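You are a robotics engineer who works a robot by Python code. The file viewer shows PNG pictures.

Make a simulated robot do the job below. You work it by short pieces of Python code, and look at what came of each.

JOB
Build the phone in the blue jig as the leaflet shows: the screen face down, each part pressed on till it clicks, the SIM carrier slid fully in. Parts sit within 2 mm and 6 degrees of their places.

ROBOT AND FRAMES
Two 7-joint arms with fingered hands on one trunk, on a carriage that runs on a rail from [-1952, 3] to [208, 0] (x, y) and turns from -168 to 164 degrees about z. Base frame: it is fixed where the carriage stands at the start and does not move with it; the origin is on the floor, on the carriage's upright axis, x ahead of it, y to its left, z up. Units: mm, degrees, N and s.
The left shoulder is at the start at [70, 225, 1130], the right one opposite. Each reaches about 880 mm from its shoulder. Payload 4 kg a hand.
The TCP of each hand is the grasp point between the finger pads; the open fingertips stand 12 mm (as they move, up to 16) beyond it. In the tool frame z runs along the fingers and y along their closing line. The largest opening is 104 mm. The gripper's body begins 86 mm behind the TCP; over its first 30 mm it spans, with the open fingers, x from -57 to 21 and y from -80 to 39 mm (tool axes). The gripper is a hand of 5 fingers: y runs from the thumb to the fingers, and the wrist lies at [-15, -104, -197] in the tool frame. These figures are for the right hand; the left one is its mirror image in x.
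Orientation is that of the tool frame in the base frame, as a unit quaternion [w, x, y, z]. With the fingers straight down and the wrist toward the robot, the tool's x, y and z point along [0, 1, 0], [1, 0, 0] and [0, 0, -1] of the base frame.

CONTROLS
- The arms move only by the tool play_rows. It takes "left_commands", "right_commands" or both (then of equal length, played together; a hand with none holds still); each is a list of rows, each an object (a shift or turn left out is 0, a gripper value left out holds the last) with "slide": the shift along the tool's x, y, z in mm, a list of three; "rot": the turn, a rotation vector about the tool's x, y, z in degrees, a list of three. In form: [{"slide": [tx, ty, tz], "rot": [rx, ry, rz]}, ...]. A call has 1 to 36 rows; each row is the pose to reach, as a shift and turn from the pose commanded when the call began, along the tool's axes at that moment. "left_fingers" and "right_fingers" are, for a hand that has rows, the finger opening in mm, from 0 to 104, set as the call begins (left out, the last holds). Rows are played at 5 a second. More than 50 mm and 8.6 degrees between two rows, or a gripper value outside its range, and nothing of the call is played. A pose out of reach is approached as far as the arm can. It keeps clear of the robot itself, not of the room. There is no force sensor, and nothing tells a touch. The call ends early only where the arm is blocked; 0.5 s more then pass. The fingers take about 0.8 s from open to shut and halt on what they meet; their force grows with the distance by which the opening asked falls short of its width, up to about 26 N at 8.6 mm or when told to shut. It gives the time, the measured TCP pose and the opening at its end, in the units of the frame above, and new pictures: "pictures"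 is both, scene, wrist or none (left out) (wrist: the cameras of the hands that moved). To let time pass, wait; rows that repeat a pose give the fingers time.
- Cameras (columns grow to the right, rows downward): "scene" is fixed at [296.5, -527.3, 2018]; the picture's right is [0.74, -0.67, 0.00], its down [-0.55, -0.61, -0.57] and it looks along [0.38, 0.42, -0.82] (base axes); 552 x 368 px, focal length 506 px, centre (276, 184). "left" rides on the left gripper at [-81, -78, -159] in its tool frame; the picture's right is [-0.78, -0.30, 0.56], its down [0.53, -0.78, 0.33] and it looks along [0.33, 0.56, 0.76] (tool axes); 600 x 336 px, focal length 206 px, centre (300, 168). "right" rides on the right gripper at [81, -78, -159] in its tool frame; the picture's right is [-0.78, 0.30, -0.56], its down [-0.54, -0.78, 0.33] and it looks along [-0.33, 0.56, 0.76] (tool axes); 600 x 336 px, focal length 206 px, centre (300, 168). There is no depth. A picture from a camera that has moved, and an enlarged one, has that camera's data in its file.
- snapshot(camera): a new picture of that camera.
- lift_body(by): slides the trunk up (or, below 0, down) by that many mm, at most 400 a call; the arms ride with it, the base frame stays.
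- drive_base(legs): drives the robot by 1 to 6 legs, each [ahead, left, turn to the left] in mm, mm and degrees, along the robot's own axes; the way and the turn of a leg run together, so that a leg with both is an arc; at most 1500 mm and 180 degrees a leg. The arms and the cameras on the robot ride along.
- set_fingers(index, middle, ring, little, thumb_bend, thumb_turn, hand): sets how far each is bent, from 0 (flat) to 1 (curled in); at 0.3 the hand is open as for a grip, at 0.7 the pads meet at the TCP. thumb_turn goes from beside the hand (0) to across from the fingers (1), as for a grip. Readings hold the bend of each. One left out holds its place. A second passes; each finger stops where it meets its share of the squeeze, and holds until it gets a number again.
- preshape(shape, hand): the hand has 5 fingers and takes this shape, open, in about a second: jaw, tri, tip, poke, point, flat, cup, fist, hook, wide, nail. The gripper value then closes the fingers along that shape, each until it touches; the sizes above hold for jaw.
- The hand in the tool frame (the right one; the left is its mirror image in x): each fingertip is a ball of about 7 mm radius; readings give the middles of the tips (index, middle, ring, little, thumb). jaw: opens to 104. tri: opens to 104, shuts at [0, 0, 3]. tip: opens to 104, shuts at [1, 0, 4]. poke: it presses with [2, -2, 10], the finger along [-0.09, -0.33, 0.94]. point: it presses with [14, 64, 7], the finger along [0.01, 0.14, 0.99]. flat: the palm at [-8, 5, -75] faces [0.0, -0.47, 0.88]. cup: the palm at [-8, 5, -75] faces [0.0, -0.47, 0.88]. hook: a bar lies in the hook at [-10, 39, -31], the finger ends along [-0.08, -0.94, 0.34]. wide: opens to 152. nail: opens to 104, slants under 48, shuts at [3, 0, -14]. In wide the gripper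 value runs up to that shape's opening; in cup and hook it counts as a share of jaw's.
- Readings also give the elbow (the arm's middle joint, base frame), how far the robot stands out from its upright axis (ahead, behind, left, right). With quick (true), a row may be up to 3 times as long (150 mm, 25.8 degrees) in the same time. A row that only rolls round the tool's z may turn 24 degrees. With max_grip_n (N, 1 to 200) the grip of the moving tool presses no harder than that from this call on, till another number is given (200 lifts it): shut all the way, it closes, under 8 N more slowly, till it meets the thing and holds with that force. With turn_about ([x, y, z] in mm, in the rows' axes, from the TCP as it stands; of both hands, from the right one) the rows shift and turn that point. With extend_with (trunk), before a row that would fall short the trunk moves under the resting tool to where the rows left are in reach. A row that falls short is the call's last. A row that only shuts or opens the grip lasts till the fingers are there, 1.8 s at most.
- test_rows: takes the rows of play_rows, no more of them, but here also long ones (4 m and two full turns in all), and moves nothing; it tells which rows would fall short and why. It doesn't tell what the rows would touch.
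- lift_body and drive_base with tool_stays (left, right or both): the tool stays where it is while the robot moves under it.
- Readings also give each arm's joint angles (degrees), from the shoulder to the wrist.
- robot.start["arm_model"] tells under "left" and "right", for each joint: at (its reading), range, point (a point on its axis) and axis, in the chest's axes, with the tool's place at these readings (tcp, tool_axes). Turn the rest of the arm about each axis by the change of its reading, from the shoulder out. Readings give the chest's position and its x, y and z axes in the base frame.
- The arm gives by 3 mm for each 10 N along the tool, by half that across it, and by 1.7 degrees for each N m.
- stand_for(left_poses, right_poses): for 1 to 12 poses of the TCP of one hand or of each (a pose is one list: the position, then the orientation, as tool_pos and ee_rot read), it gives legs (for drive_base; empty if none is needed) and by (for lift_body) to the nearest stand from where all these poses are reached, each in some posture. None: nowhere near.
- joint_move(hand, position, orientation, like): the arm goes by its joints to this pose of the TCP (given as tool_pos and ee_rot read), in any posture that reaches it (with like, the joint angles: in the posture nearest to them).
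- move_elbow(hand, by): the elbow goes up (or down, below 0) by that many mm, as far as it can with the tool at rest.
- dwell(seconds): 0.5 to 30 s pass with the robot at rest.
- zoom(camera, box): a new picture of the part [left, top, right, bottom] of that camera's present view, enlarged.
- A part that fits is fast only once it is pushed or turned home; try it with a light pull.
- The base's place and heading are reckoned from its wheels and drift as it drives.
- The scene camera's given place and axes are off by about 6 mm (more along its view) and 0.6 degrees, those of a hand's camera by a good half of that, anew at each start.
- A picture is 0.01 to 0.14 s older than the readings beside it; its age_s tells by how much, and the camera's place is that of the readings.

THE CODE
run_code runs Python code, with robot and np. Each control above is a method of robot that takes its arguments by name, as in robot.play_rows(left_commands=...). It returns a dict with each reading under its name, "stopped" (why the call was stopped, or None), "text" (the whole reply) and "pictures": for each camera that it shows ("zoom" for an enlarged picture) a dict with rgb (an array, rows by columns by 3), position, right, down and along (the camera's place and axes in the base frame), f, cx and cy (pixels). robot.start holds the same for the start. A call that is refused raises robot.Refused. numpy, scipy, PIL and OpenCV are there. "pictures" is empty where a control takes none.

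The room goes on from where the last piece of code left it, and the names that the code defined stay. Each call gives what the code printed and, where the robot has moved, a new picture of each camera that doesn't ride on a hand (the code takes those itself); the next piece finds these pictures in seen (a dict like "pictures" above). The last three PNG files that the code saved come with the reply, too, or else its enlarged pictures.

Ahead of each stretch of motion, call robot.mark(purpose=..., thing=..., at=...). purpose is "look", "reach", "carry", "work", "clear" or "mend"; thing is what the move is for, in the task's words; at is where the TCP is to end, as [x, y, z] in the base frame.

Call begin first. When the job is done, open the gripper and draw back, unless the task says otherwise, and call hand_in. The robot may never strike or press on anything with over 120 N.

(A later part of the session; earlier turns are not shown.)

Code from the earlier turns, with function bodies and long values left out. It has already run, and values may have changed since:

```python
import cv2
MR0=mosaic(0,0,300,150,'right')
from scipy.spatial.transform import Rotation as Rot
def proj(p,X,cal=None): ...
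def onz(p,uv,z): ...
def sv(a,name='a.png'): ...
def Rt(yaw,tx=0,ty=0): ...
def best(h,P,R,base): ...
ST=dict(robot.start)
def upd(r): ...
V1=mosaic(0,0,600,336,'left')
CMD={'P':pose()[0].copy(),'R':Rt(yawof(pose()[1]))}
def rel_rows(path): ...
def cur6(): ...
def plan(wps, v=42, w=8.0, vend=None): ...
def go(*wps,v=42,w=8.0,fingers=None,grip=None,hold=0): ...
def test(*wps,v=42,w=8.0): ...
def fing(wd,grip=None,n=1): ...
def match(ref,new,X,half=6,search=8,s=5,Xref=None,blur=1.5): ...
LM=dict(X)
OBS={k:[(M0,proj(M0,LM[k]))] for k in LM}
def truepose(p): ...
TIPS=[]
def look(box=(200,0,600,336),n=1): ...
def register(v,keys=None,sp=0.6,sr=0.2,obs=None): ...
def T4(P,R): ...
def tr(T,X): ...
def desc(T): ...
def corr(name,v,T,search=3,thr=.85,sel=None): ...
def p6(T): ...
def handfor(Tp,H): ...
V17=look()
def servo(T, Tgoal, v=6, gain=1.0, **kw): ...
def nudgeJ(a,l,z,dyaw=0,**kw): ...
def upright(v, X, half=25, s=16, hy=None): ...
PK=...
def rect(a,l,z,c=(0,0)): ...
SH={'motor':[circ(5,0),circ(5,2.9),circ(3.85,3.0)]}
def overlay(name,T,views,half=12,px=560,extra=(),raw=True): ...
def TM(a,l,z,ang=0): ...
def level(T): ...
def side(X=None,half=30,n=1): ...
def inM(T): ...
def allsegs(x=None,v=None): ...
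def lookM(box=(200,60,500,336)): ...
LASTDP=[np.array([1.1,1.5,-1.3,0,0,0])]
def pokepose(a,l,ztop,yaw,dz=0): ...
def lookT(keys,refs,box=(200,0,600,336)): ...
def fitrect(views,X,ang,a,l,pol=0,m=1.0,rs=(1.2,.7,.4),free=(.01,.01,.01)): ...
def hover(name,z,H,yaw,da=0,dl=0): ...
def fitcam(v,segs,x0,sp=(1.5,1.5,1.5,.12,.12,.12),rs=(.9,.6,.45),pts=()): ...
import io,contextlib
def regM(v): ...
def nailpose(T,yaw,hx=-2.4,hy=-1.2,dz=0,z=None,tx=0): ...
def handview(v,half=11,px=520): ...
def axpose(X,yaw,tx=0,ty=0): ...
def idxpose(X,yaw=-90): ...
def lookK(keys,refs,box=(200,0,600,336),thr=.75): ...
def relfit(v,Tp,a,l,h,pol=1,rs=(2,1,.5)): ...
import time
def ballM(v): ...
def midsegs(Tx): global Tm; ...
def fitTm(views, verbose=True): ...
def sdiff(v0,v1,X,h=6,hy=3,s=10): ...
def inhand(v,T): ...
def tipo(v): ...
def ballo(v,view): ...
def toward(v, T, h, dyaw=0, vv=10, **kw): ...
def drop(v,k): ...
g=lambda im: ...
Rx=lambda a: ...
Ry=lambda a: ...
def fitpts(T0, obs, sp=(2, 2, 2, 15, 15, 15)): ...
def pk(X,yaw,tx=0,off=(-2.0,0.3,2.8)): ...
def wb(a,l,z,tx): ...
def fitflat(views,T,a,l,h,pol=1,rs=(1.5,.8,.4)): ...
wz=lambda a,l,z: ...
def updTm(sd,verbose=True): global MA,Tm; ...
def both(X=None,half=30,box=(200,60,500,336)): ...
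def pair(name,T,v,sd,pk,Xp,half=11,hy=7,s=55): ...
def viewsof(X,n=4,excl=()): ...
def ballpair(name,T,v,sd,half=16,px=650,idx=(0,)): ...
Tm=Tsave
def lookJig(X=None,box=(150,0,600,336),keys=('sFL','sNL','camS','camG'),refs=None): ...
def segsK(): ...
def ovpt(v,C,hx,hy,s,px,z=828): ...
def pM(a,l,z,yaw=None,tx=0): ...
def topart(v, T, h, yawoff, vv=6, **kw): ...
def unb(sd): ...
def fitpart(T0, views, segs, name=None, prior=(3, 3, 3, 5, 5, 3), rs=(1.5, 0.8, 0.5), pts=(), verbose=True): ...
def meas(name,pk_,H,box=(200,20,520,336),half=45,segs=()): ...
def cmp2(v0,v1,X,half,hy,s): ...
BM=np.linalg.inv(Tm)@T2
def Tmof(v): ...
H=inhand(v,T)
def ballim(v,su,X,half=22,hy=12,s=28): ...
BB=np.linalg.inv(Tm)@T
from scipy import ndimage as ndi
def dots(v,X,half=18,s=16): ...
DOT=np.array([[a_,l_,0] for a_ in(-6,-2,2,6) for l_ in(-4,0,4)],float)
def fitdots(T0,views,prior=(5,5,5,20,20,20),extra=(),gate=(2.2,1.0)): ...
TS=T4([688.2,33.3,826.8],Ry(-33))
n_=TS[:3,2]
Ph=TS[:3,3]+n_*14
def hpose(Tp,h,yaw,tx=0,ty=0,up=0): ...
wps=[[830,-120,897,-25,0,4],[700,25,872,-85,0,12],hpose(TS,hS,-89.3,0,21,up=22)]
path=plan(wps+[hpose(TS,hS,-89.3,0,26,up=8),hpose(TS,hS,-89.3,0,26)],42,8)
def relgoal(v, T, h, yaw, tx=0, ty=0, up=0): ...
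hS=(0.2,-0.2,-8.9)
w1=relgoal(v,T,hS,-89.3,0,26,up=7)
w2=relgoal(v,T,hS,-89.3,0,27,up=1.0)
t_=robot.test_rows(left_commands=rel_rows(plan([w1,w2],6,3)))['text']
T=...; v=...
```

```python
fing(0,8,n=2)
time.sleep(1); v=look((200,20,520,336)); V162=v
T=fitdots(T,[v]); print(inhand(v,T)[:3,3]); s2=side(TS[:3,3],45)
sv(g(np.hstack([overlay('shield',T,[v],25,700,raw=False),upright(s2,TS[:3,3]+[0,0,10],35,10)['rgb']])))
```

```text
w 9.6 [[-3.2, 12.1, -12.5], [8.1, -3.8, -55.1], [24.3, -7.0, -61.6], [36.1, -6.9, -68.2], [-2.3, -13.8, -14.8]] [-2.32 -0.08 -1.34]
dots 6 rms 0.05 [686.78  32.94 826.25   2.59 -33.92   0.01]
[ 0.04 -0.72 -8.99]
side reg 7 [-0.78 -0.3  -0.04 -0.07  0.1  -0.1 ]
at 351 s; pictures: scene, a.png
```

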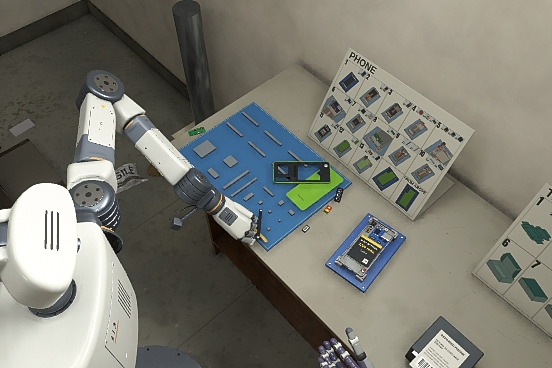

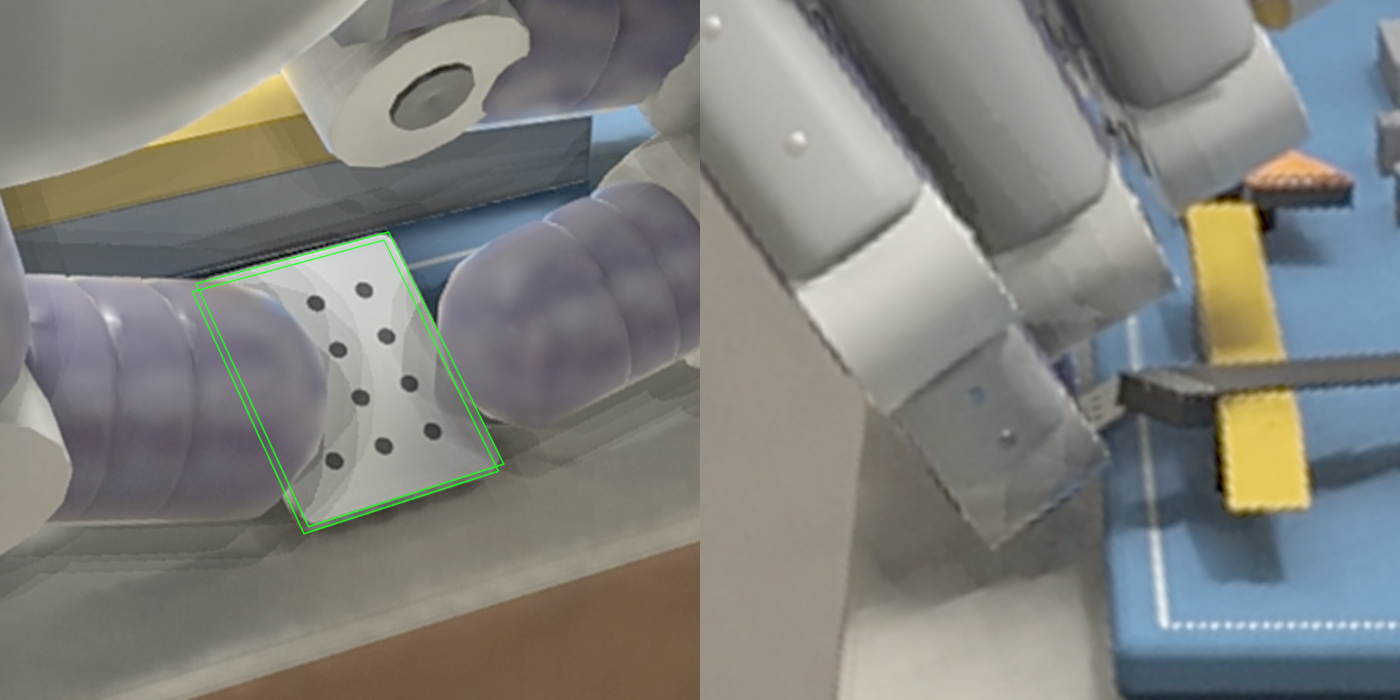

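```python
robot.mark(purpose='carry',thing='shield',at=[float(x) for x in TM(55.3,5,0)[:3,3]])
H0=inhand(v,T); c=cur6()
w1=list(c+[-4,0,5.5,0,0,-1]); w2=list(c+[-8,0,16,0,0,-5])
go(w1,w2,v=6,w=3)
time.sleep(1); v=look((200,20,520,336)); V163=v; print(v['w'],v['tips'][[0,4]])
T=fitdots(T4(*truepose(v))@H0,[v]); H=inhand(v,T); print(H[:3,3]); s2=side(TS[:3,3],45)
sv(g(np.hstack([overlay('shield',T,[v],25,700,raw=False),upright(s2,TS[:3,3]+[0,0,15],35,10)['rgb']])))
```

```text
t 352.8 at [681.9  32.3 836.3] err [-3.22 -0.08  0.76] rot err [-0.27 -0.01  0.07] w 9.6
9.6 [[ -2.8  11.1 -12.6]
 [ -2.3 -13.8 -14.8]]
Traceback (most recent call last):
  File "code258", line 6, in <module>
    T=fitdots(T4(*truepose(v))@H0,[v]); H=inhand(v,T); print(H[:3,3]); s2=side(TS[:3,3],45)
  File "code253", line 18, in fitdots
    c=[(sum(np.linalg.norm(Pp[:,None]+(u-p)-U[None],axis=2).min(1)<14)-np.linalg.norm(u-p)/100,tuple(u-p)) for u in U for p in Pp if np.linalg.norm(u-p)<16*5]; Pp=Pp+np.array(max(c)[1])
                                                                                                                                                                               ~~~^^^
ValueError: max() iterable argument is empty
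at 353 s; pictures: scene, 7106_zoom.png, 7107_zoom.png, 7108_zoom.png
```

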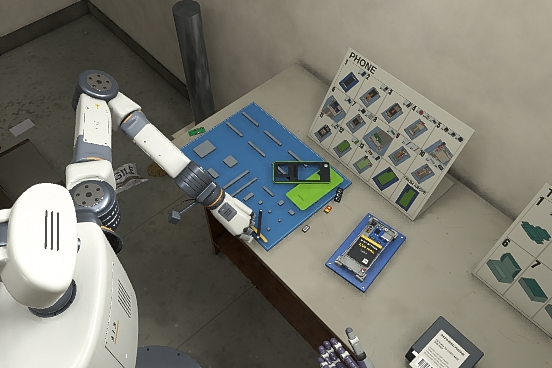

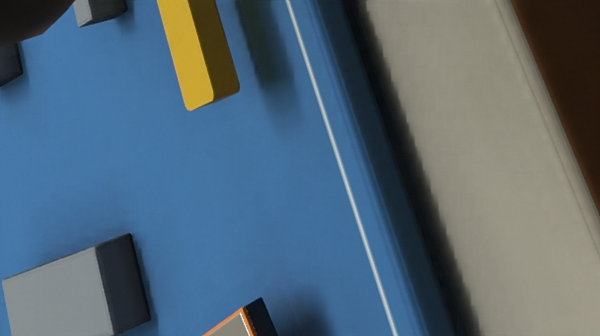

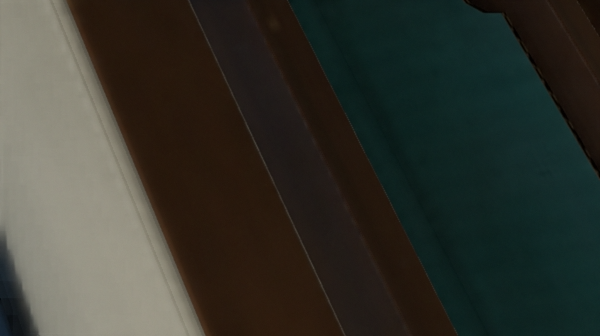

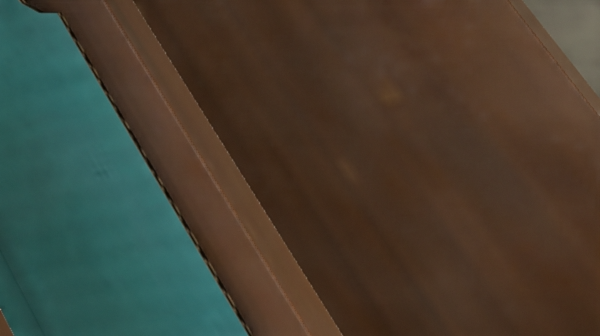

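```python
T=T4(*truepose(v))@H0; s2=side(TS[:3,3],45)
sv(g(np.hstack([overlay('shield',T,[v],25,700,raw=False),upright(s2,TS[:3,3]+[0,0,15],35,10)['rgb']])))
```

```text
side reg 7 [-0.79 -0.39 -0.07 -0.06  0.11 -0.1 ]
at 353 s; pictures: a.png
```

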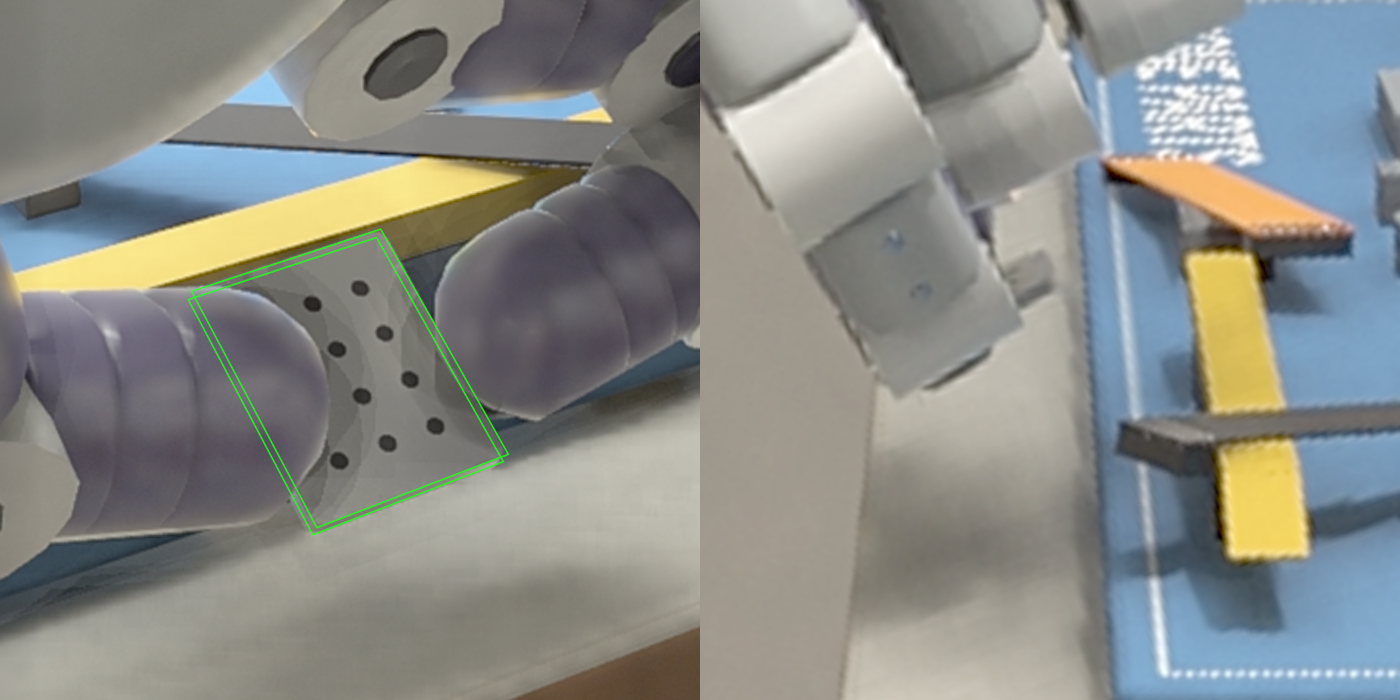

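```python
def dots(v,X,half=18,s=16):
    q=upright(v,np.array(X,float),half,s); im=q['rgb'].astype(float).mean(2); im=cv2.GaussianBlur(im,(0,0),2); bg=cv2.morphologyEx(im,cv2.MORPH_CLOSE,cv2.getStructuringElement(cv2.MORPH_ELLIPSE,(31,31)))
    d=(bg-im)/np.maximum(bg,1); lab,n=ndi.label((d>.3)&(bg>25)); out=[]
    for i in range(1,n+1):
        m=lab==i; ar=m.sum()/s/s; yy,xx=np.nonzero(m)
        if .6<ar<1.9 and np.ptp(xx)<1.7*s and np.ptp(yy)<1.7*s: out.append([xx.mean(),yy.mean()])
    return q,np.array(out)
T=fitdots(T,[v],prior=(2,2,.7,8,8,8)); H=inhand(v,T); print(H[:3,3],p6(T4(*truepose(v))))
print([ (k,[np.round(o[:,2].mean(),1) for o in SH[k]]) for k in('camS','camG','camB','ear','sens')])
PK['shield']=tuple(tr(BM,np.array([8.5,14.5,0]))[:2]); print(PK['shield'])
goal=handfor(TM(*PK['shield'],15,0.3),H); print(goal)
goal[:3]+=[1.0,-0.5,0]
wps=[[700,15,875,-88,0,12],[850,-130,882,-84,0,-2],list(goal+[-3,8,12,0,0,0]),list(goal)]
t_=robot.test_rows(left_commands=rel_rows(plan(wps,30,6)))['text']; print(t_)
```

```text
dots 9 rms 0.09 [676.85  30.03 846.11   1.54 -27.78  -0.33]
[ -1.03   2.25 -10.99] [681.9   32.3  836.3  -89.13  -0.29  22.01]
[('camS', [np.float64(0.0), np.float64(4.2), np.float64(5.2)]), ('camG', [np.float64(0.0), np.float64(3.7), np.float64(4.6)]), ('camB', [np.float64(0.0), np.float64(4.2), np.float64(5.3)]), ('ear', [np.float64(0.0), np.float64(2.6), np.float64(2.6)]), ('sens', [np.float64(0.0), np.float64(3.6), np.float64(4.0)])]
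(np.float64(55.197504564424435), np.float64(5.072854548469174))
[ 939.59 -211.68  853.21  -81.87   -0.31   -5.89]
every row is in reach
left fingertips at the last pose, as now bent (base frame): [[940.0, -223.0, 866.0], [953.0, -206.0, 910.0], [971.0, -203.0, 916.0], [982.0, -199.0, 919.0], [936.0, -198.0, 868.0]]
at 353 s; pictures: scene
```

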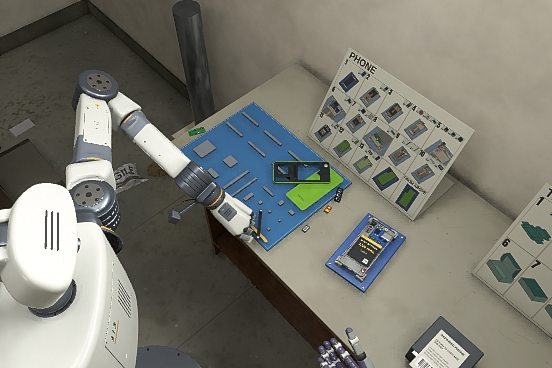

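```python
def fitdots(T0,views,prior=(2,2,1,8,8,8),extra=(),rad=1.8):
    D=[dots(v_,T0[:3,3]) for v_ in views]; T_=T0
    for it in(0,1):
        ob=list(extra)
        for q,U in D:
            if not len(U): continue
            Pp=proj(q,tr(T_,DOT))
            if it==0:
                c=[(sum(np.linalg.norm(Pp[:,None]+(u-p)-U[None],axis=2).min(1)<10)-np.linalg.norm(u-p)/100,tuple(u-p)) for u in U for p in Pp if np.linalg.norm(u-p)<16*rad]
                if not c: continue
                Pp=Pp+np.array(max(c)[1])
            for X_,p in zip(DOT,Pp):
                k=np.argmin(np.linalg.norm(U-p,axis=1))
                if np.linalg.norm(U[k]-p)<16*(.8 if it==0 else .4): ob.append((q,X_,U[k],.06))
        if len(ob)<3: print('no dots'); return T0
        with contextlib.redirect_stdout(io.StringIO()): T_=fitpts(T0,ob,prior)
    r=[np.linalg.norm(proj(q,tr(T_,X_))-u)/16 for q,X_,u,_ in ob[len(extra):]]
    print('dots',len(r),'rms %.2f'%np.sqrt(np.mean(np.square(r))),desc(T_)); return T_
T=fitdots(T4(*truepose(v))@H0,[v]); H=inhand(v,T); print(H[:3,3])
goal=handfor(TM(*PK['shield'],14,0.3),H); goal[:3]+=[1.0,-0.5,0]; print(goal)
if np.linalg.norm(H[:3,3]-H0[:3,3])<1.2:
    go([700,15,875,-88,0,12],[850,-130,882,-84,0,-2],list(goal+[-3,8,12,0,0,0]),list(goal),v=28,w=6)
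    v,sd=both(TM(*PK['shield'],5)[:3,3],40,box=(200,20,520,336)); su=unb(sd); V164=v
    T=fitdots(T4(*truepose(v))@H,[v]); print(inM(T),inhand(v,T)[:3,3])
    def pko(c,sa,sl,z): return [tr(Tm,rect(sa,sl,z,c))]
    sv(pair('shield',T,v,su,pko(PK['shield'],20.7,16.7,2.3),TM(*PK['shield'],8)[:3,3],28,15,23))
```

```text
dots 8 rms 0.02 [677.92  33.39 845.16   2.2  -29.01  -0.66]
[-0.35 -1.1  -9.7 ]
[ 940.3  -215.6   853.6   -82.44   -0.31   -7.12]
t 356.2 at [ 940.6 -212.7  855.4] err [0.3 2.9 1.8] rot err [-0.02  0.14  0.12] w 9.9
side reg 7 [-0.81  0.23  0.14 -0.09  0.09 -0.11]
phone shift [-0.03  0.06 -0.05] n 13 rms 0.05
regM pts 1 inl 38 dp [-0.41  0.26 -0.01  0.08 -0.09 -0.19] true [ 940.19 -212.44  855.39] -cmd [-0.11  3.16  1.79]
dots 9 rms 0.02 [ 941.02 -211.1   865.24    8.6     0.58    0.96]
[56.63  7.66 15.98  0.21  0.47  1.  ] [-0.23 -1.18 -9.9 ]
at 356 s; pictures: scene, a.png
```

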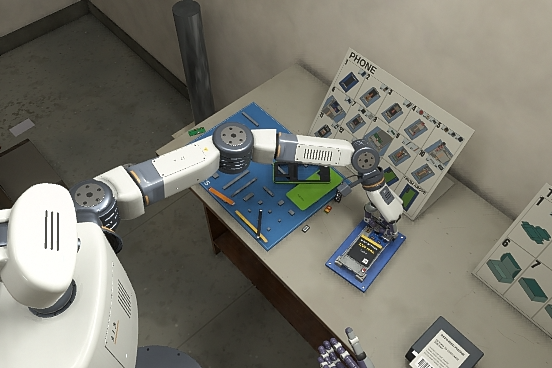

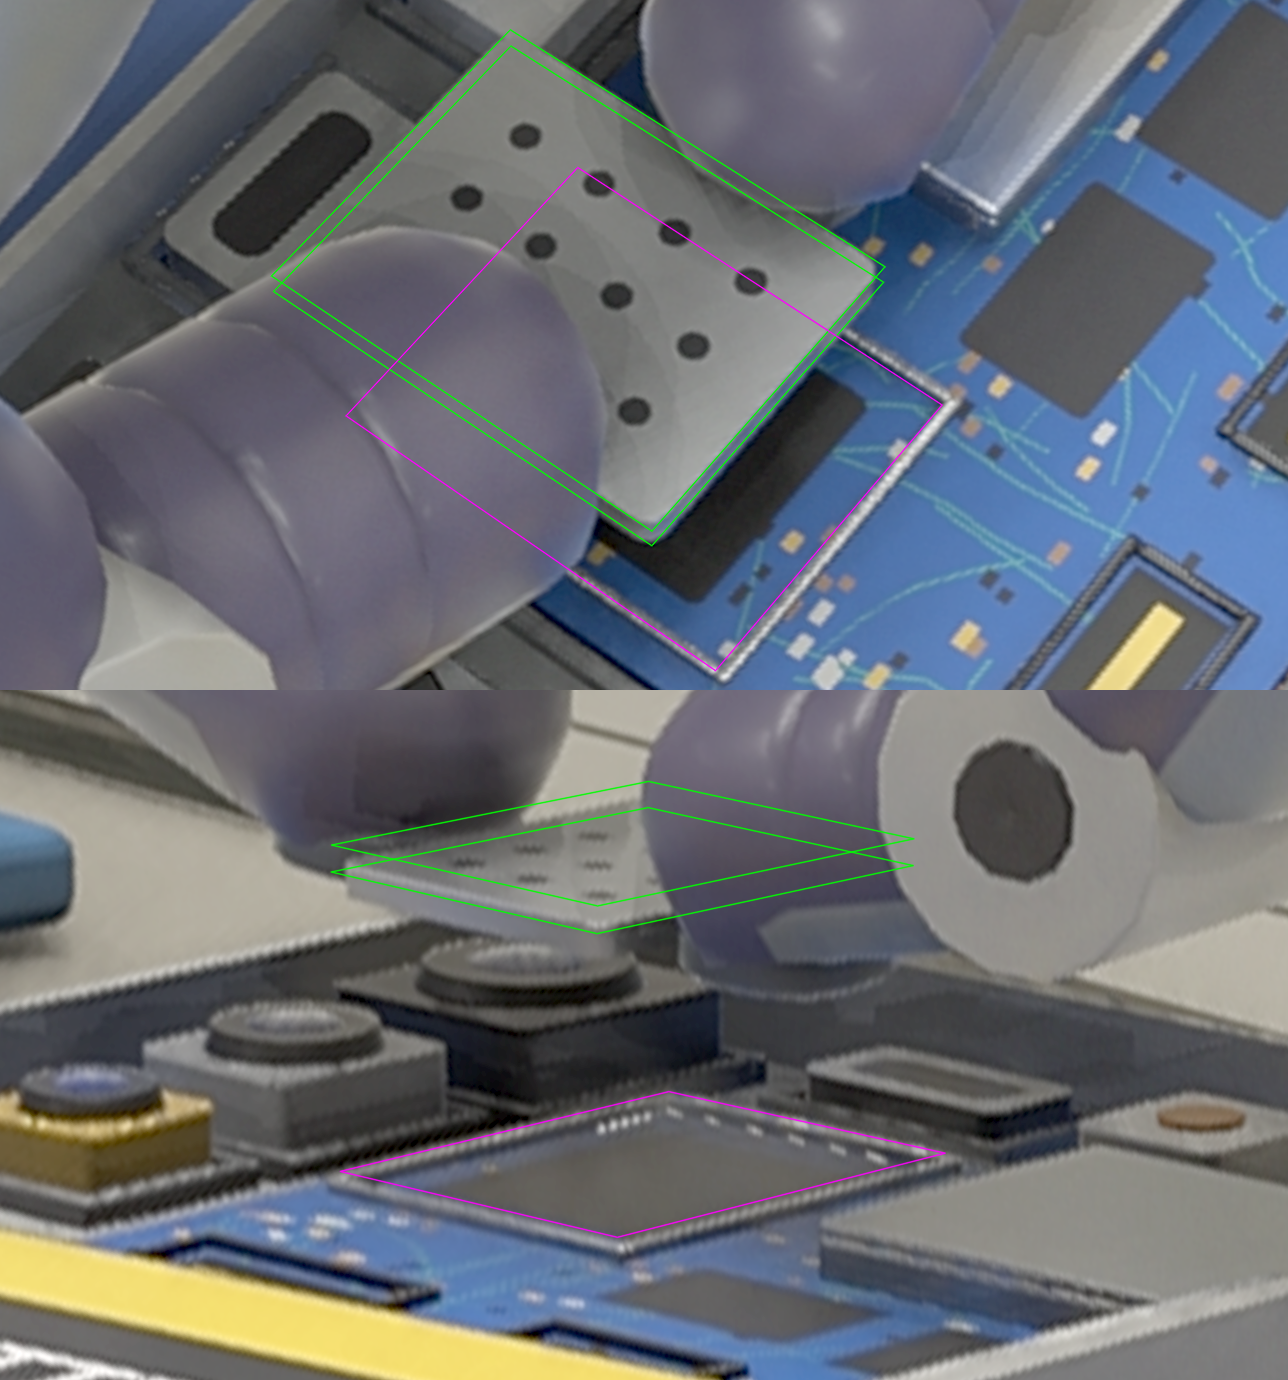

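```python
PLACED={'main':BM,'batt':BB}
def regM(v):
    v['dp']=np.zeros(6); cs=corr('mid',v,Tm,3.5,.9); ob=[(tr(Tm,c[0]),c[1]) for c in cs]
    for nm,B_ in PLACED.items():
        cs=corr(nm,v,Tm@B_,3.5,.9); ob+=[(tr(Tm@B_,c[0]),c[1]) for c in cs]
    for k in('sNL','sFL','sFR','sNR'):
        bestm=(None,.8)
        for p,uv0 in OBS[k]:
            if p is V17 or p is V1 or p is MR0:
                uv,sc,d=match(p,v,LM[k],half=5,search=3.5,Xref=onz(p,uv0,LM[k][2]))
                if sc>bestm[1]: bestm=(uv,sc)
        if bestm[0] is not None: ob.append((LM[k],bestm[0]))
    cands=[LASTDP[-1]*[1,1,1,0,0,0],np.zeros(6)]
    if ob:
        with contextlib.redirect_stdout(io.StringIO()): register(v,obs=ob,sp=1.5,sr=.12)
        cands.append(v['dp'].copy())
    x,n=max([fitcam(v,allsegs(),c,pts=ob) for c in cands],key=lambda r:r[1])
    v['dp']=x; LASTDP.append(x.copy()); print('regM pts',len(ob),'inl %.0f'%n,'dp',x,'true',truepose(v)[0],'-cmd',truepose(v)[0]-CMD['P'])
# battery pose from the well-registered views
BB=np.linalg.inv(Tm)@TM(-14.0,-0.07,4.32)@T4([0,0,0],Rot.from_euler('ZYX',[1.16,0,-1.04],degrees=True).as_matrix()); PLACED['batt']=BB
regM(v)
q=upright(su,TM(*PK['shield'],8)[:3,3],28,23,15)
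ex=[(q,np.array(X_,float),np.array(u,float)-[0,690],.1) for X_,u in [((-6,4,0),(468,862)),((-6,0,0),(533,878)),((-6,-4,0),(598,894)),((-2,4,0),(529,849)),((-2,0,0),(595,864)),((2,4,0),(594,836))]]
T=fitdots(T4(*truepose(v))@H,[v],prior=(3,3,3,8,8,8),extra=ex); H=inhand(v,T); print(inM(T),H[:3,3])
SH['shield']=[rect(20,16,0),rect(20,16,-1.5)]
sv(pair('shield',T,v,su,pko(PK['shield'],20.7,16.7,2.3),TM(*PK['shield'],8)[:3,3],28,15,23))
```

```text
regM pts 25 inl 171 dp [-0.23  0.58 -0.72 -0.04  0.27 -0.13] true [ 940.37 -212.12  854.68] -cmd [0.07 3.47 1.08]
dots 9 rms 0.03 [ 941.37 -210.86  864.35    8.68    0.88    1.57]
[57.01  7.85 15.1   0.3   0.77  1.62] [-0.12 -1.07 -9.75]
at 356 s; pictures: a.png
```

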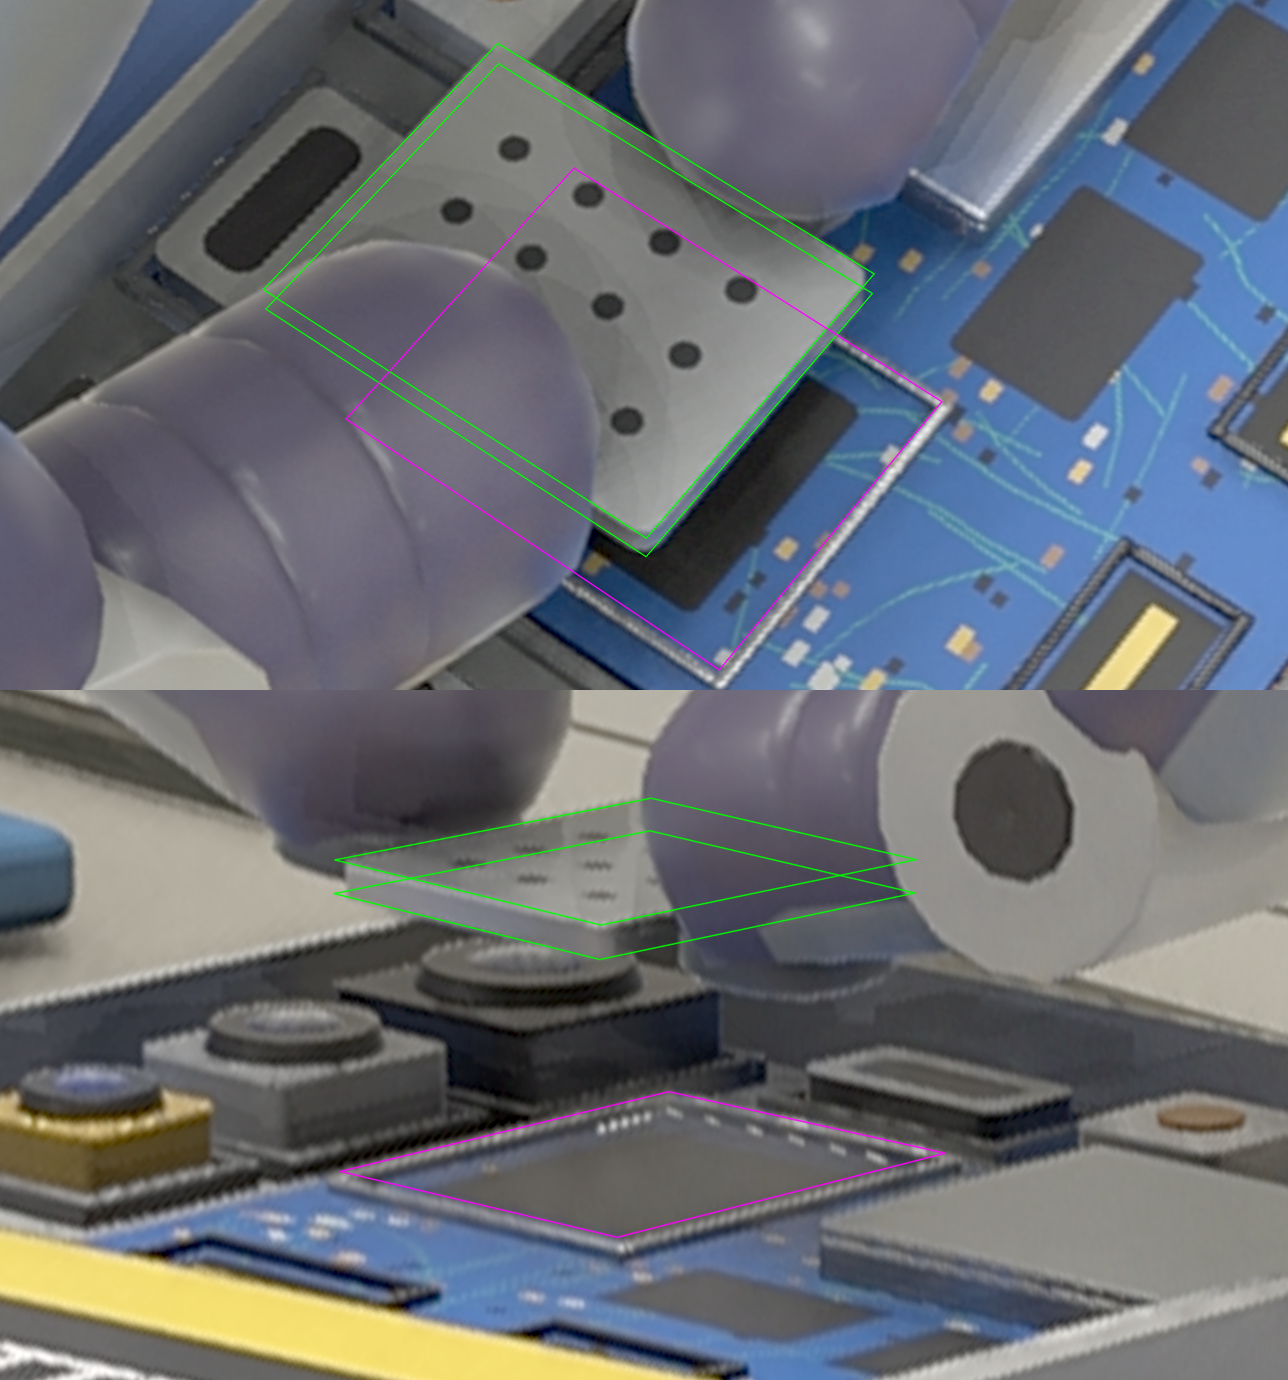

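```python
def measS():
    v,sd=both(TM(*PK['shield'],5)[:3,3],40,box=(200,20,520,336)); su=unb(sd)
    T=fitdots(T4(*truepose(v))@H,[v],prior=(.5,.5,.1,2,2,2)); print(inM(T),inhand(v,T)[:3,3])
    sv(pair('shield',T,v,su,pko(PK['shield'],20.7,16.7,2.3),TM(*PK['shield'],6)[:3,3],28,15,23)); return v,sd,su,T
servo(T,TM(PK['shield'][0]+.2,PK['shield'][1]+0.5,9.6,0.3),v=4)
v,sd,su,T=measS(); V165=v
```

```text
t 357.2 at [ 938.5 -217.2  849.7] err [-0.72  1.17  1.48] rot err [-0.09  0.12 -0.02] w 9.9
side reg 7 [-0.54  0.07 -0.32 -0.06  0.12 -0.09]
phone shift [-0.06  0.04 -0.02] n 6 rms 0.08
regM pts 24 inl 175 dp [ 0.64  0.68 -1.01 -0.04  0.28 -0.01] true [ 939.14 -216.52  848.69] -cmd [-0.09  1.85  0.47]
dots 9 rms 0.01 [ 939.94 -214.98  858.34    8.7     0.09   -0.66]
[55.04  3.99  9.08  0.29 -0.03 -0.61] [-0.15 -1.08 -9.74]
at 357 s; pictures: scene, a.png
```

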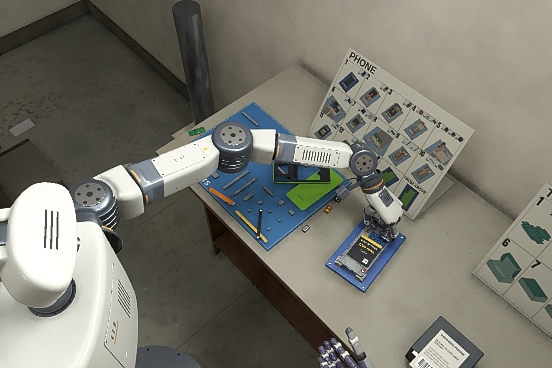

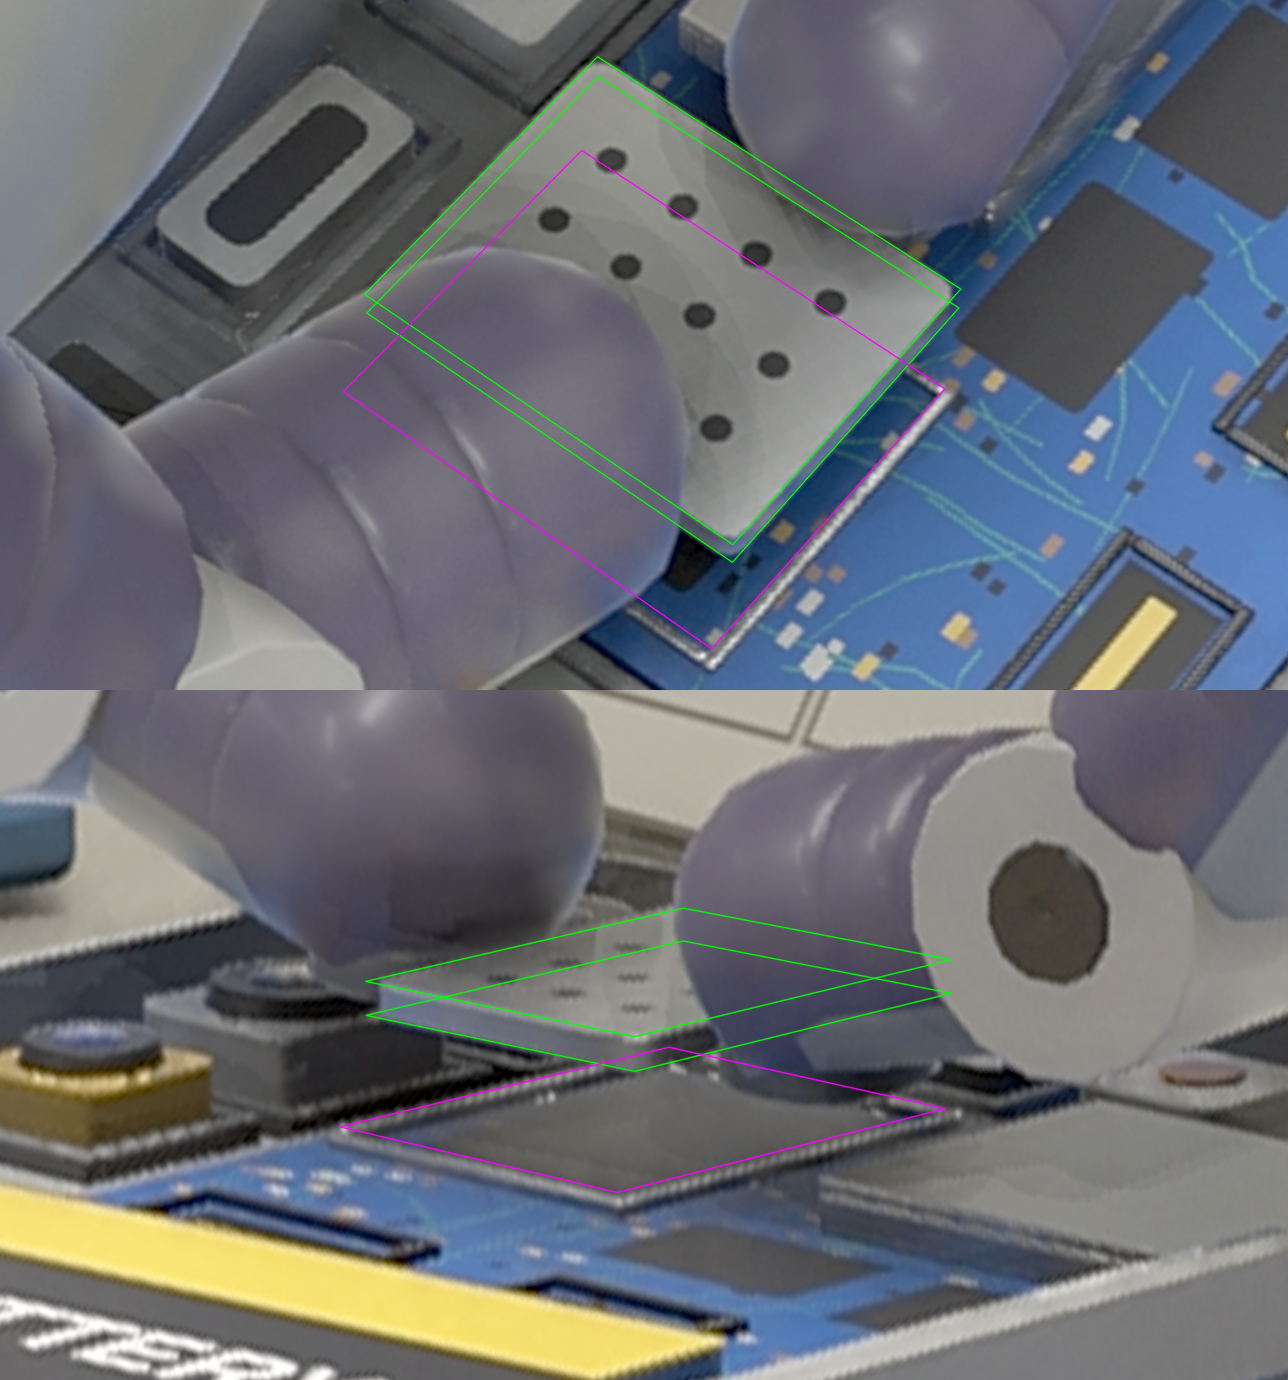

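```python
nudgeJ(0.15,1.4,-2.0,v=4)
v,sd,su,T=measS(); V166=v
```

```text
t 357.7 at [ 938.8 -215.5  846.6] err [-0.37  1.46  0.38] rot err [-0.09  0.12 -0.02] w 9.9
side reg 7 [-0.71 -0.07 -0.13 -0.06  0.1  -0.1 ]
phone shift [-0.09  0.05  0.01] n 6 rms 0.09
regM pts 23 inl 172 dp [ 0.01  0.29  0.01 -0.04  0.25  0.04] true [ 938.81 -215.21  846.61] -cmd [-0.36  1.75  0.39]
dots 9 rms 0.02 [ 939.61 -213.67  856.26    8.7     0.1    -0.72]
[54.94  5.28  7.    0.26 -0.02 -0.68] [-0.15 -1.08 -9.75]
at 358 s; pictures: scene, a.png
```

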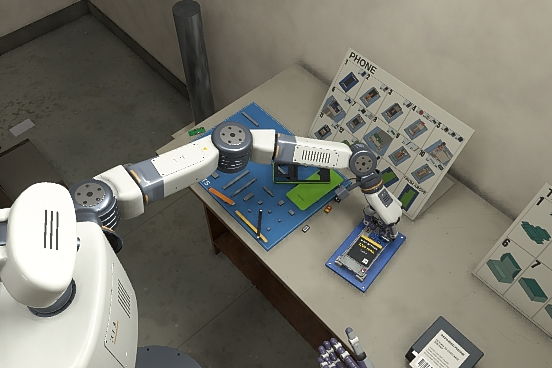

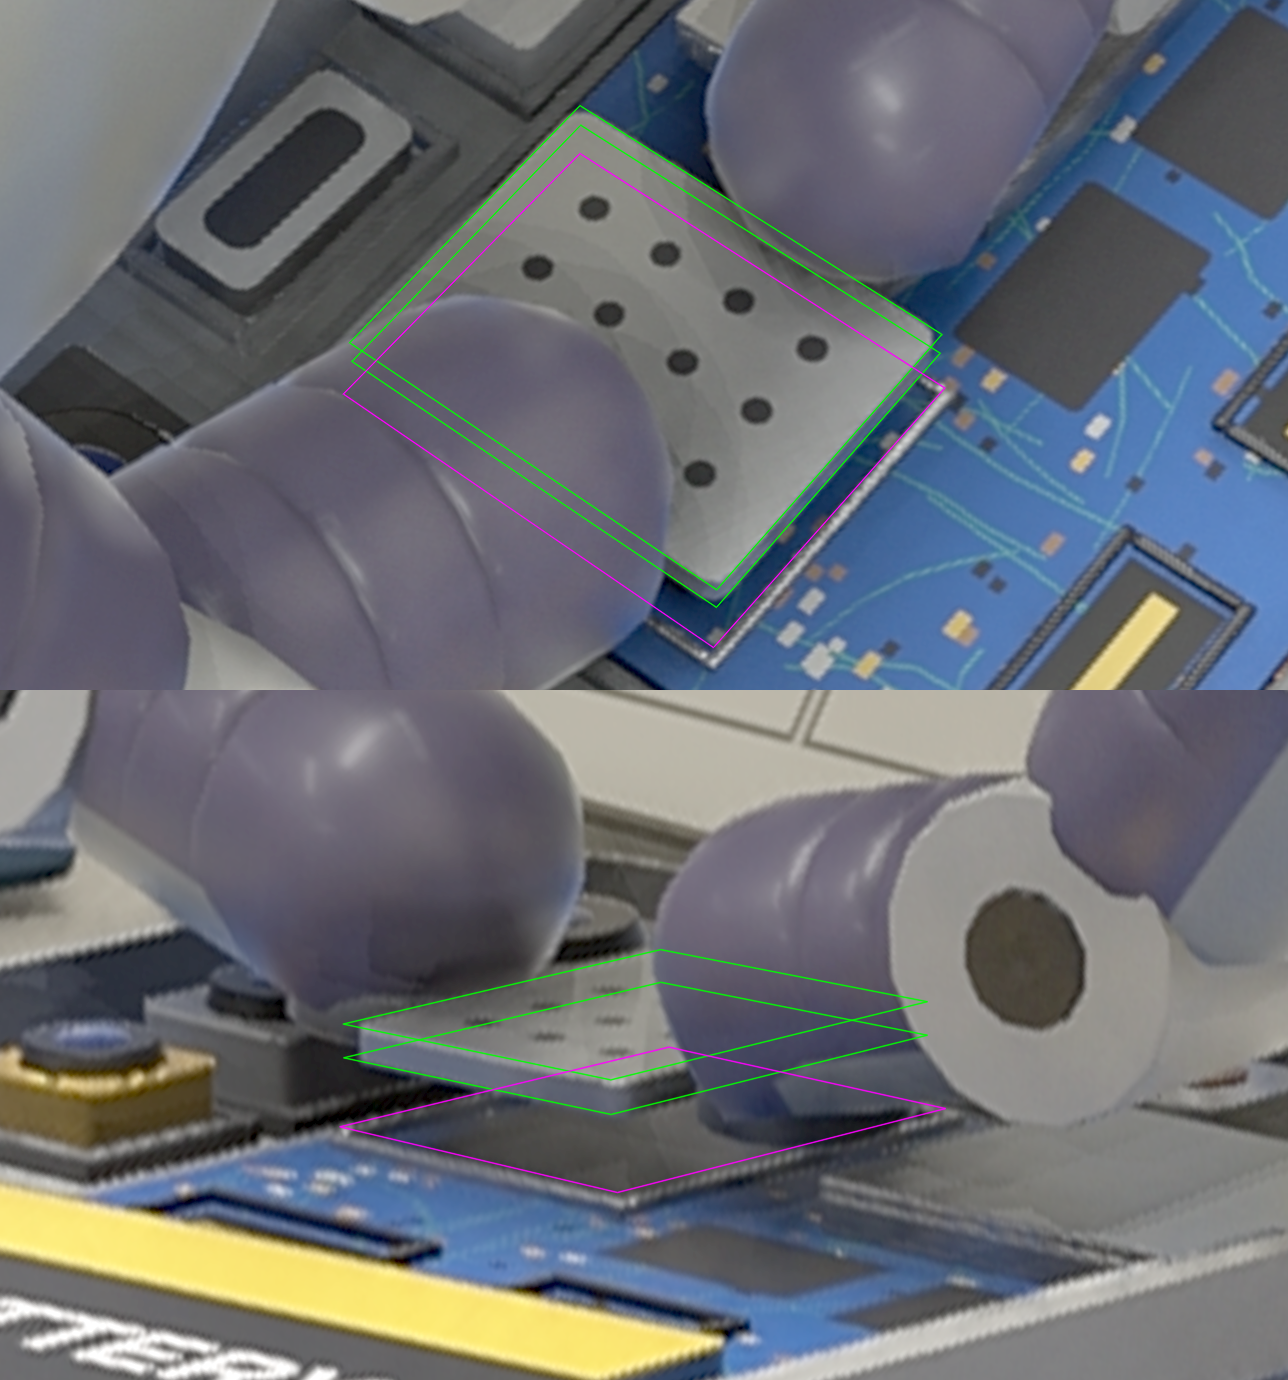

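```python
robot.mark(purpose='clear',thing='shield',at=[float(x) for x in CMD['P']+[0,0,25]])
fing(16,n=2)
v,sd=both(TM(*PK['shield'],5)[:3,3],40,box=(200,20,520,336)); su=unb(sd); V167=v
T=fitdots(TM(*PK['shield'],3.9),[v],prior=(2,2,.3,2,2,8)); print(inM(T))
sv(pair('shield',T,v,su,pko(PK['shield'],20.7,16.7,2.3),TM(*PK['shield'],6)[:3,3],28,15,23))
```

```text
w 15.7 [[-3.0, 13.9, -12.2], [8.4, -2.6, -57.5], [25.2, -3.6, -65.3], [37.0, -5.0, -69.8], [-3.1, -15.9, -14.6]] [-0.37  1.26  0.68]
side reg 7 [-0.77 -0.33 -0.14 -0.06  0.11 -0.11]
phone shift [0.03 0.4  0.12] n 7 rms 0.04
regM pts 23 inl 164 dp [-0.03  0.39 -0.14 -0.04  0.25  0.02] true [ 938.77 -215.31  846.76] -cmd [-0.4   1.65  0.54]
dots 9 rms 0.01 [ 939.61 -213.3   853.16    4.51    0.33   -0.05]
[54.89  5.2   3.9  -4.05  0.22  0.  ]
at 359 s; pictures: scene, a.png
```

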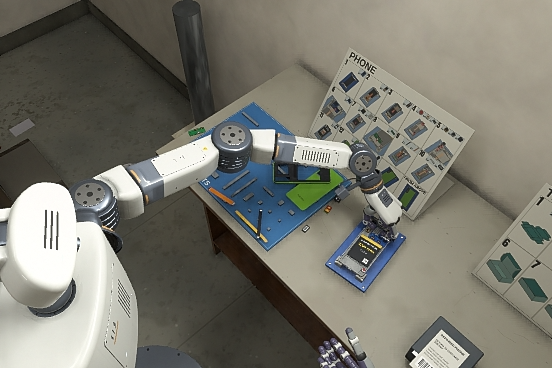

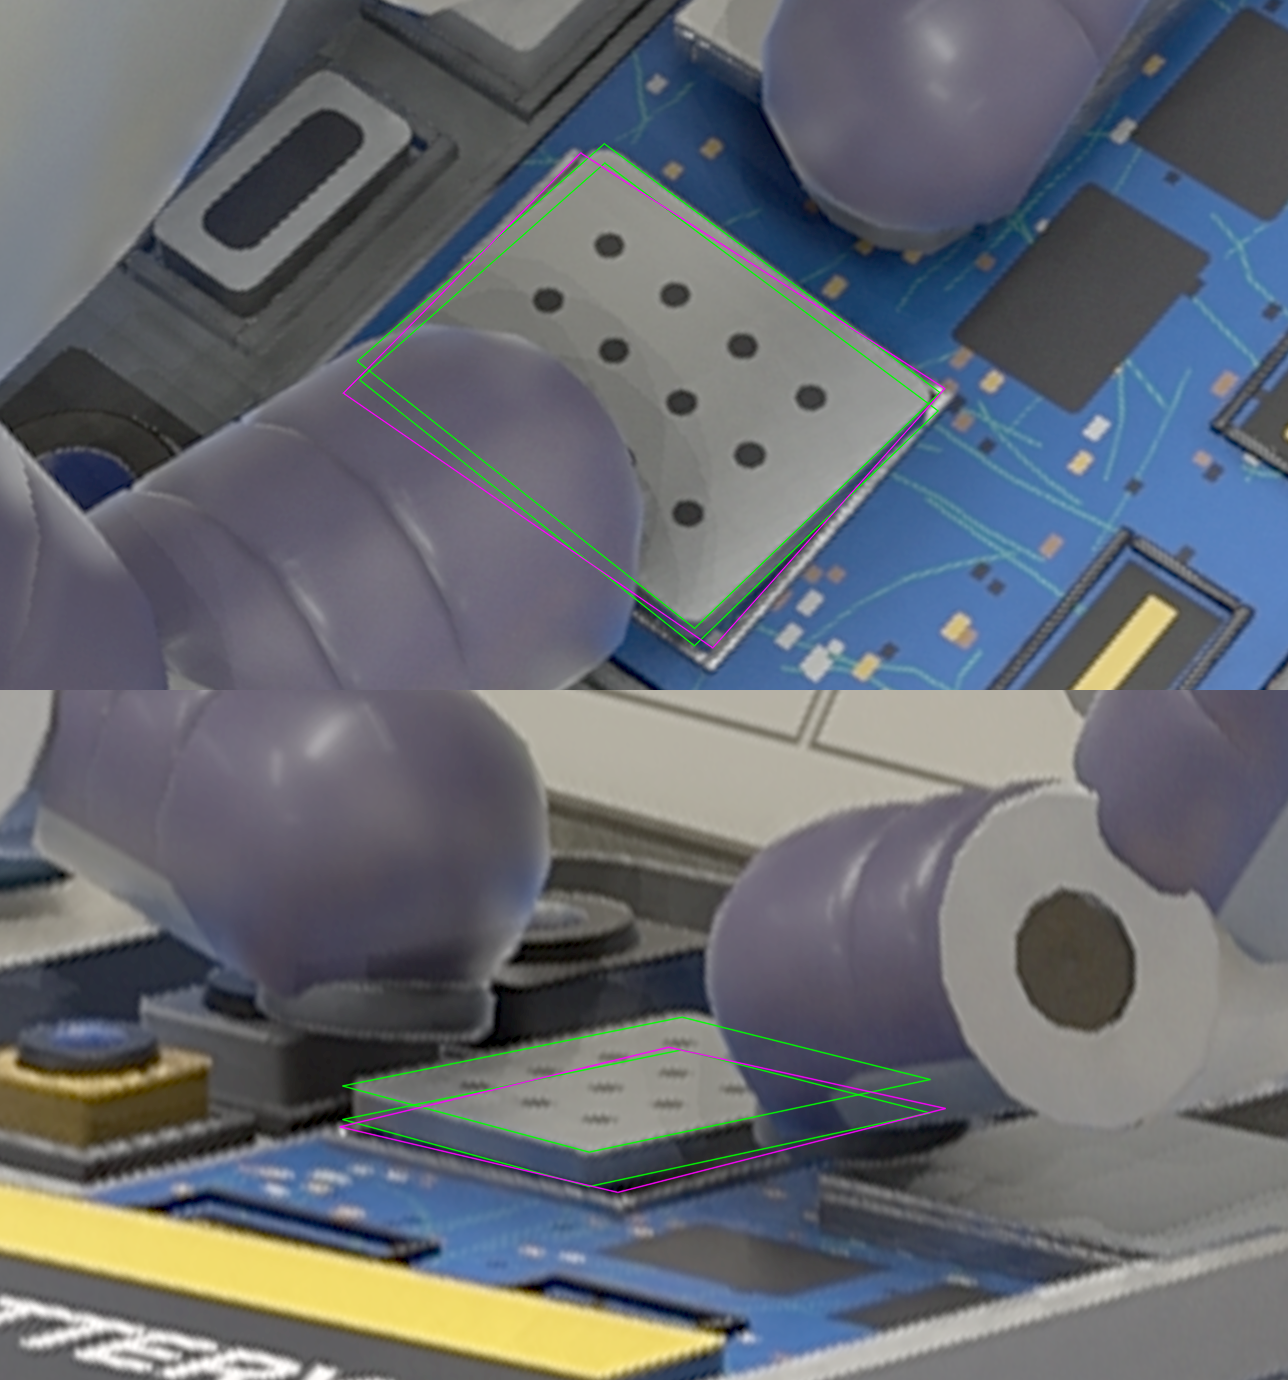

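```python
TSh=T; yw=-82
c=cur6(); c[2]+=8
go(list(c),pM(55.0,5.15+2.3-1.2,3.9+7+15),v=14)
upd(robot.preshape(shape='poke',hand='left'))
robot.mark(purpose='work',thing='shield',at=[float(x) for x in pM(55,7.4,10)[:3]])
go(pM(55.1,5.15+2.3-1.3,3.9+7+4.0),v=4,fingers=0,grip=26,hold=1)
v,sd=both(TM(*PK['shield'],5)[:3,3],40,box=(200,20,520,336)); su=unb(sd); V168=v; SD168=sd; print(ballM(v),v['tips'][0])
sv(ballim(v,su,TM(*PK['shield'],7)[:3,3]))
```

```text
t 360.0 at [ 940.9 -211.1  875.2] err [-0.76  0.63 -2.86] rot err [ 0.13 -0.22  0.02] w 15.8
t 362.8 at [ 939.4 -211.7  866.2] err [-2.35  0.12 -0.86] rot err [ 0.01 -0.11  0.02] w 0.0
side reg 7 [-0.73 -0.32 -0.09 -0.06  0.11 -0.1 ]
phone shift [0.09 0.49 0.15] n 11 rms 0.07
regM pts 25 inl 172 dp [ 0.59  1.06 -0.09 -0.03  0.06 -0.33] true [ 939.99 -210.64  866.11] -cmd [-1.76  1.18 -0.96]
[54.1   8.46 13.64] [-1.5 -0.8  3.2]
ball(OFFB) [53.49  7.47 13.94]
at 363 s; pictures: scene, a.png
```

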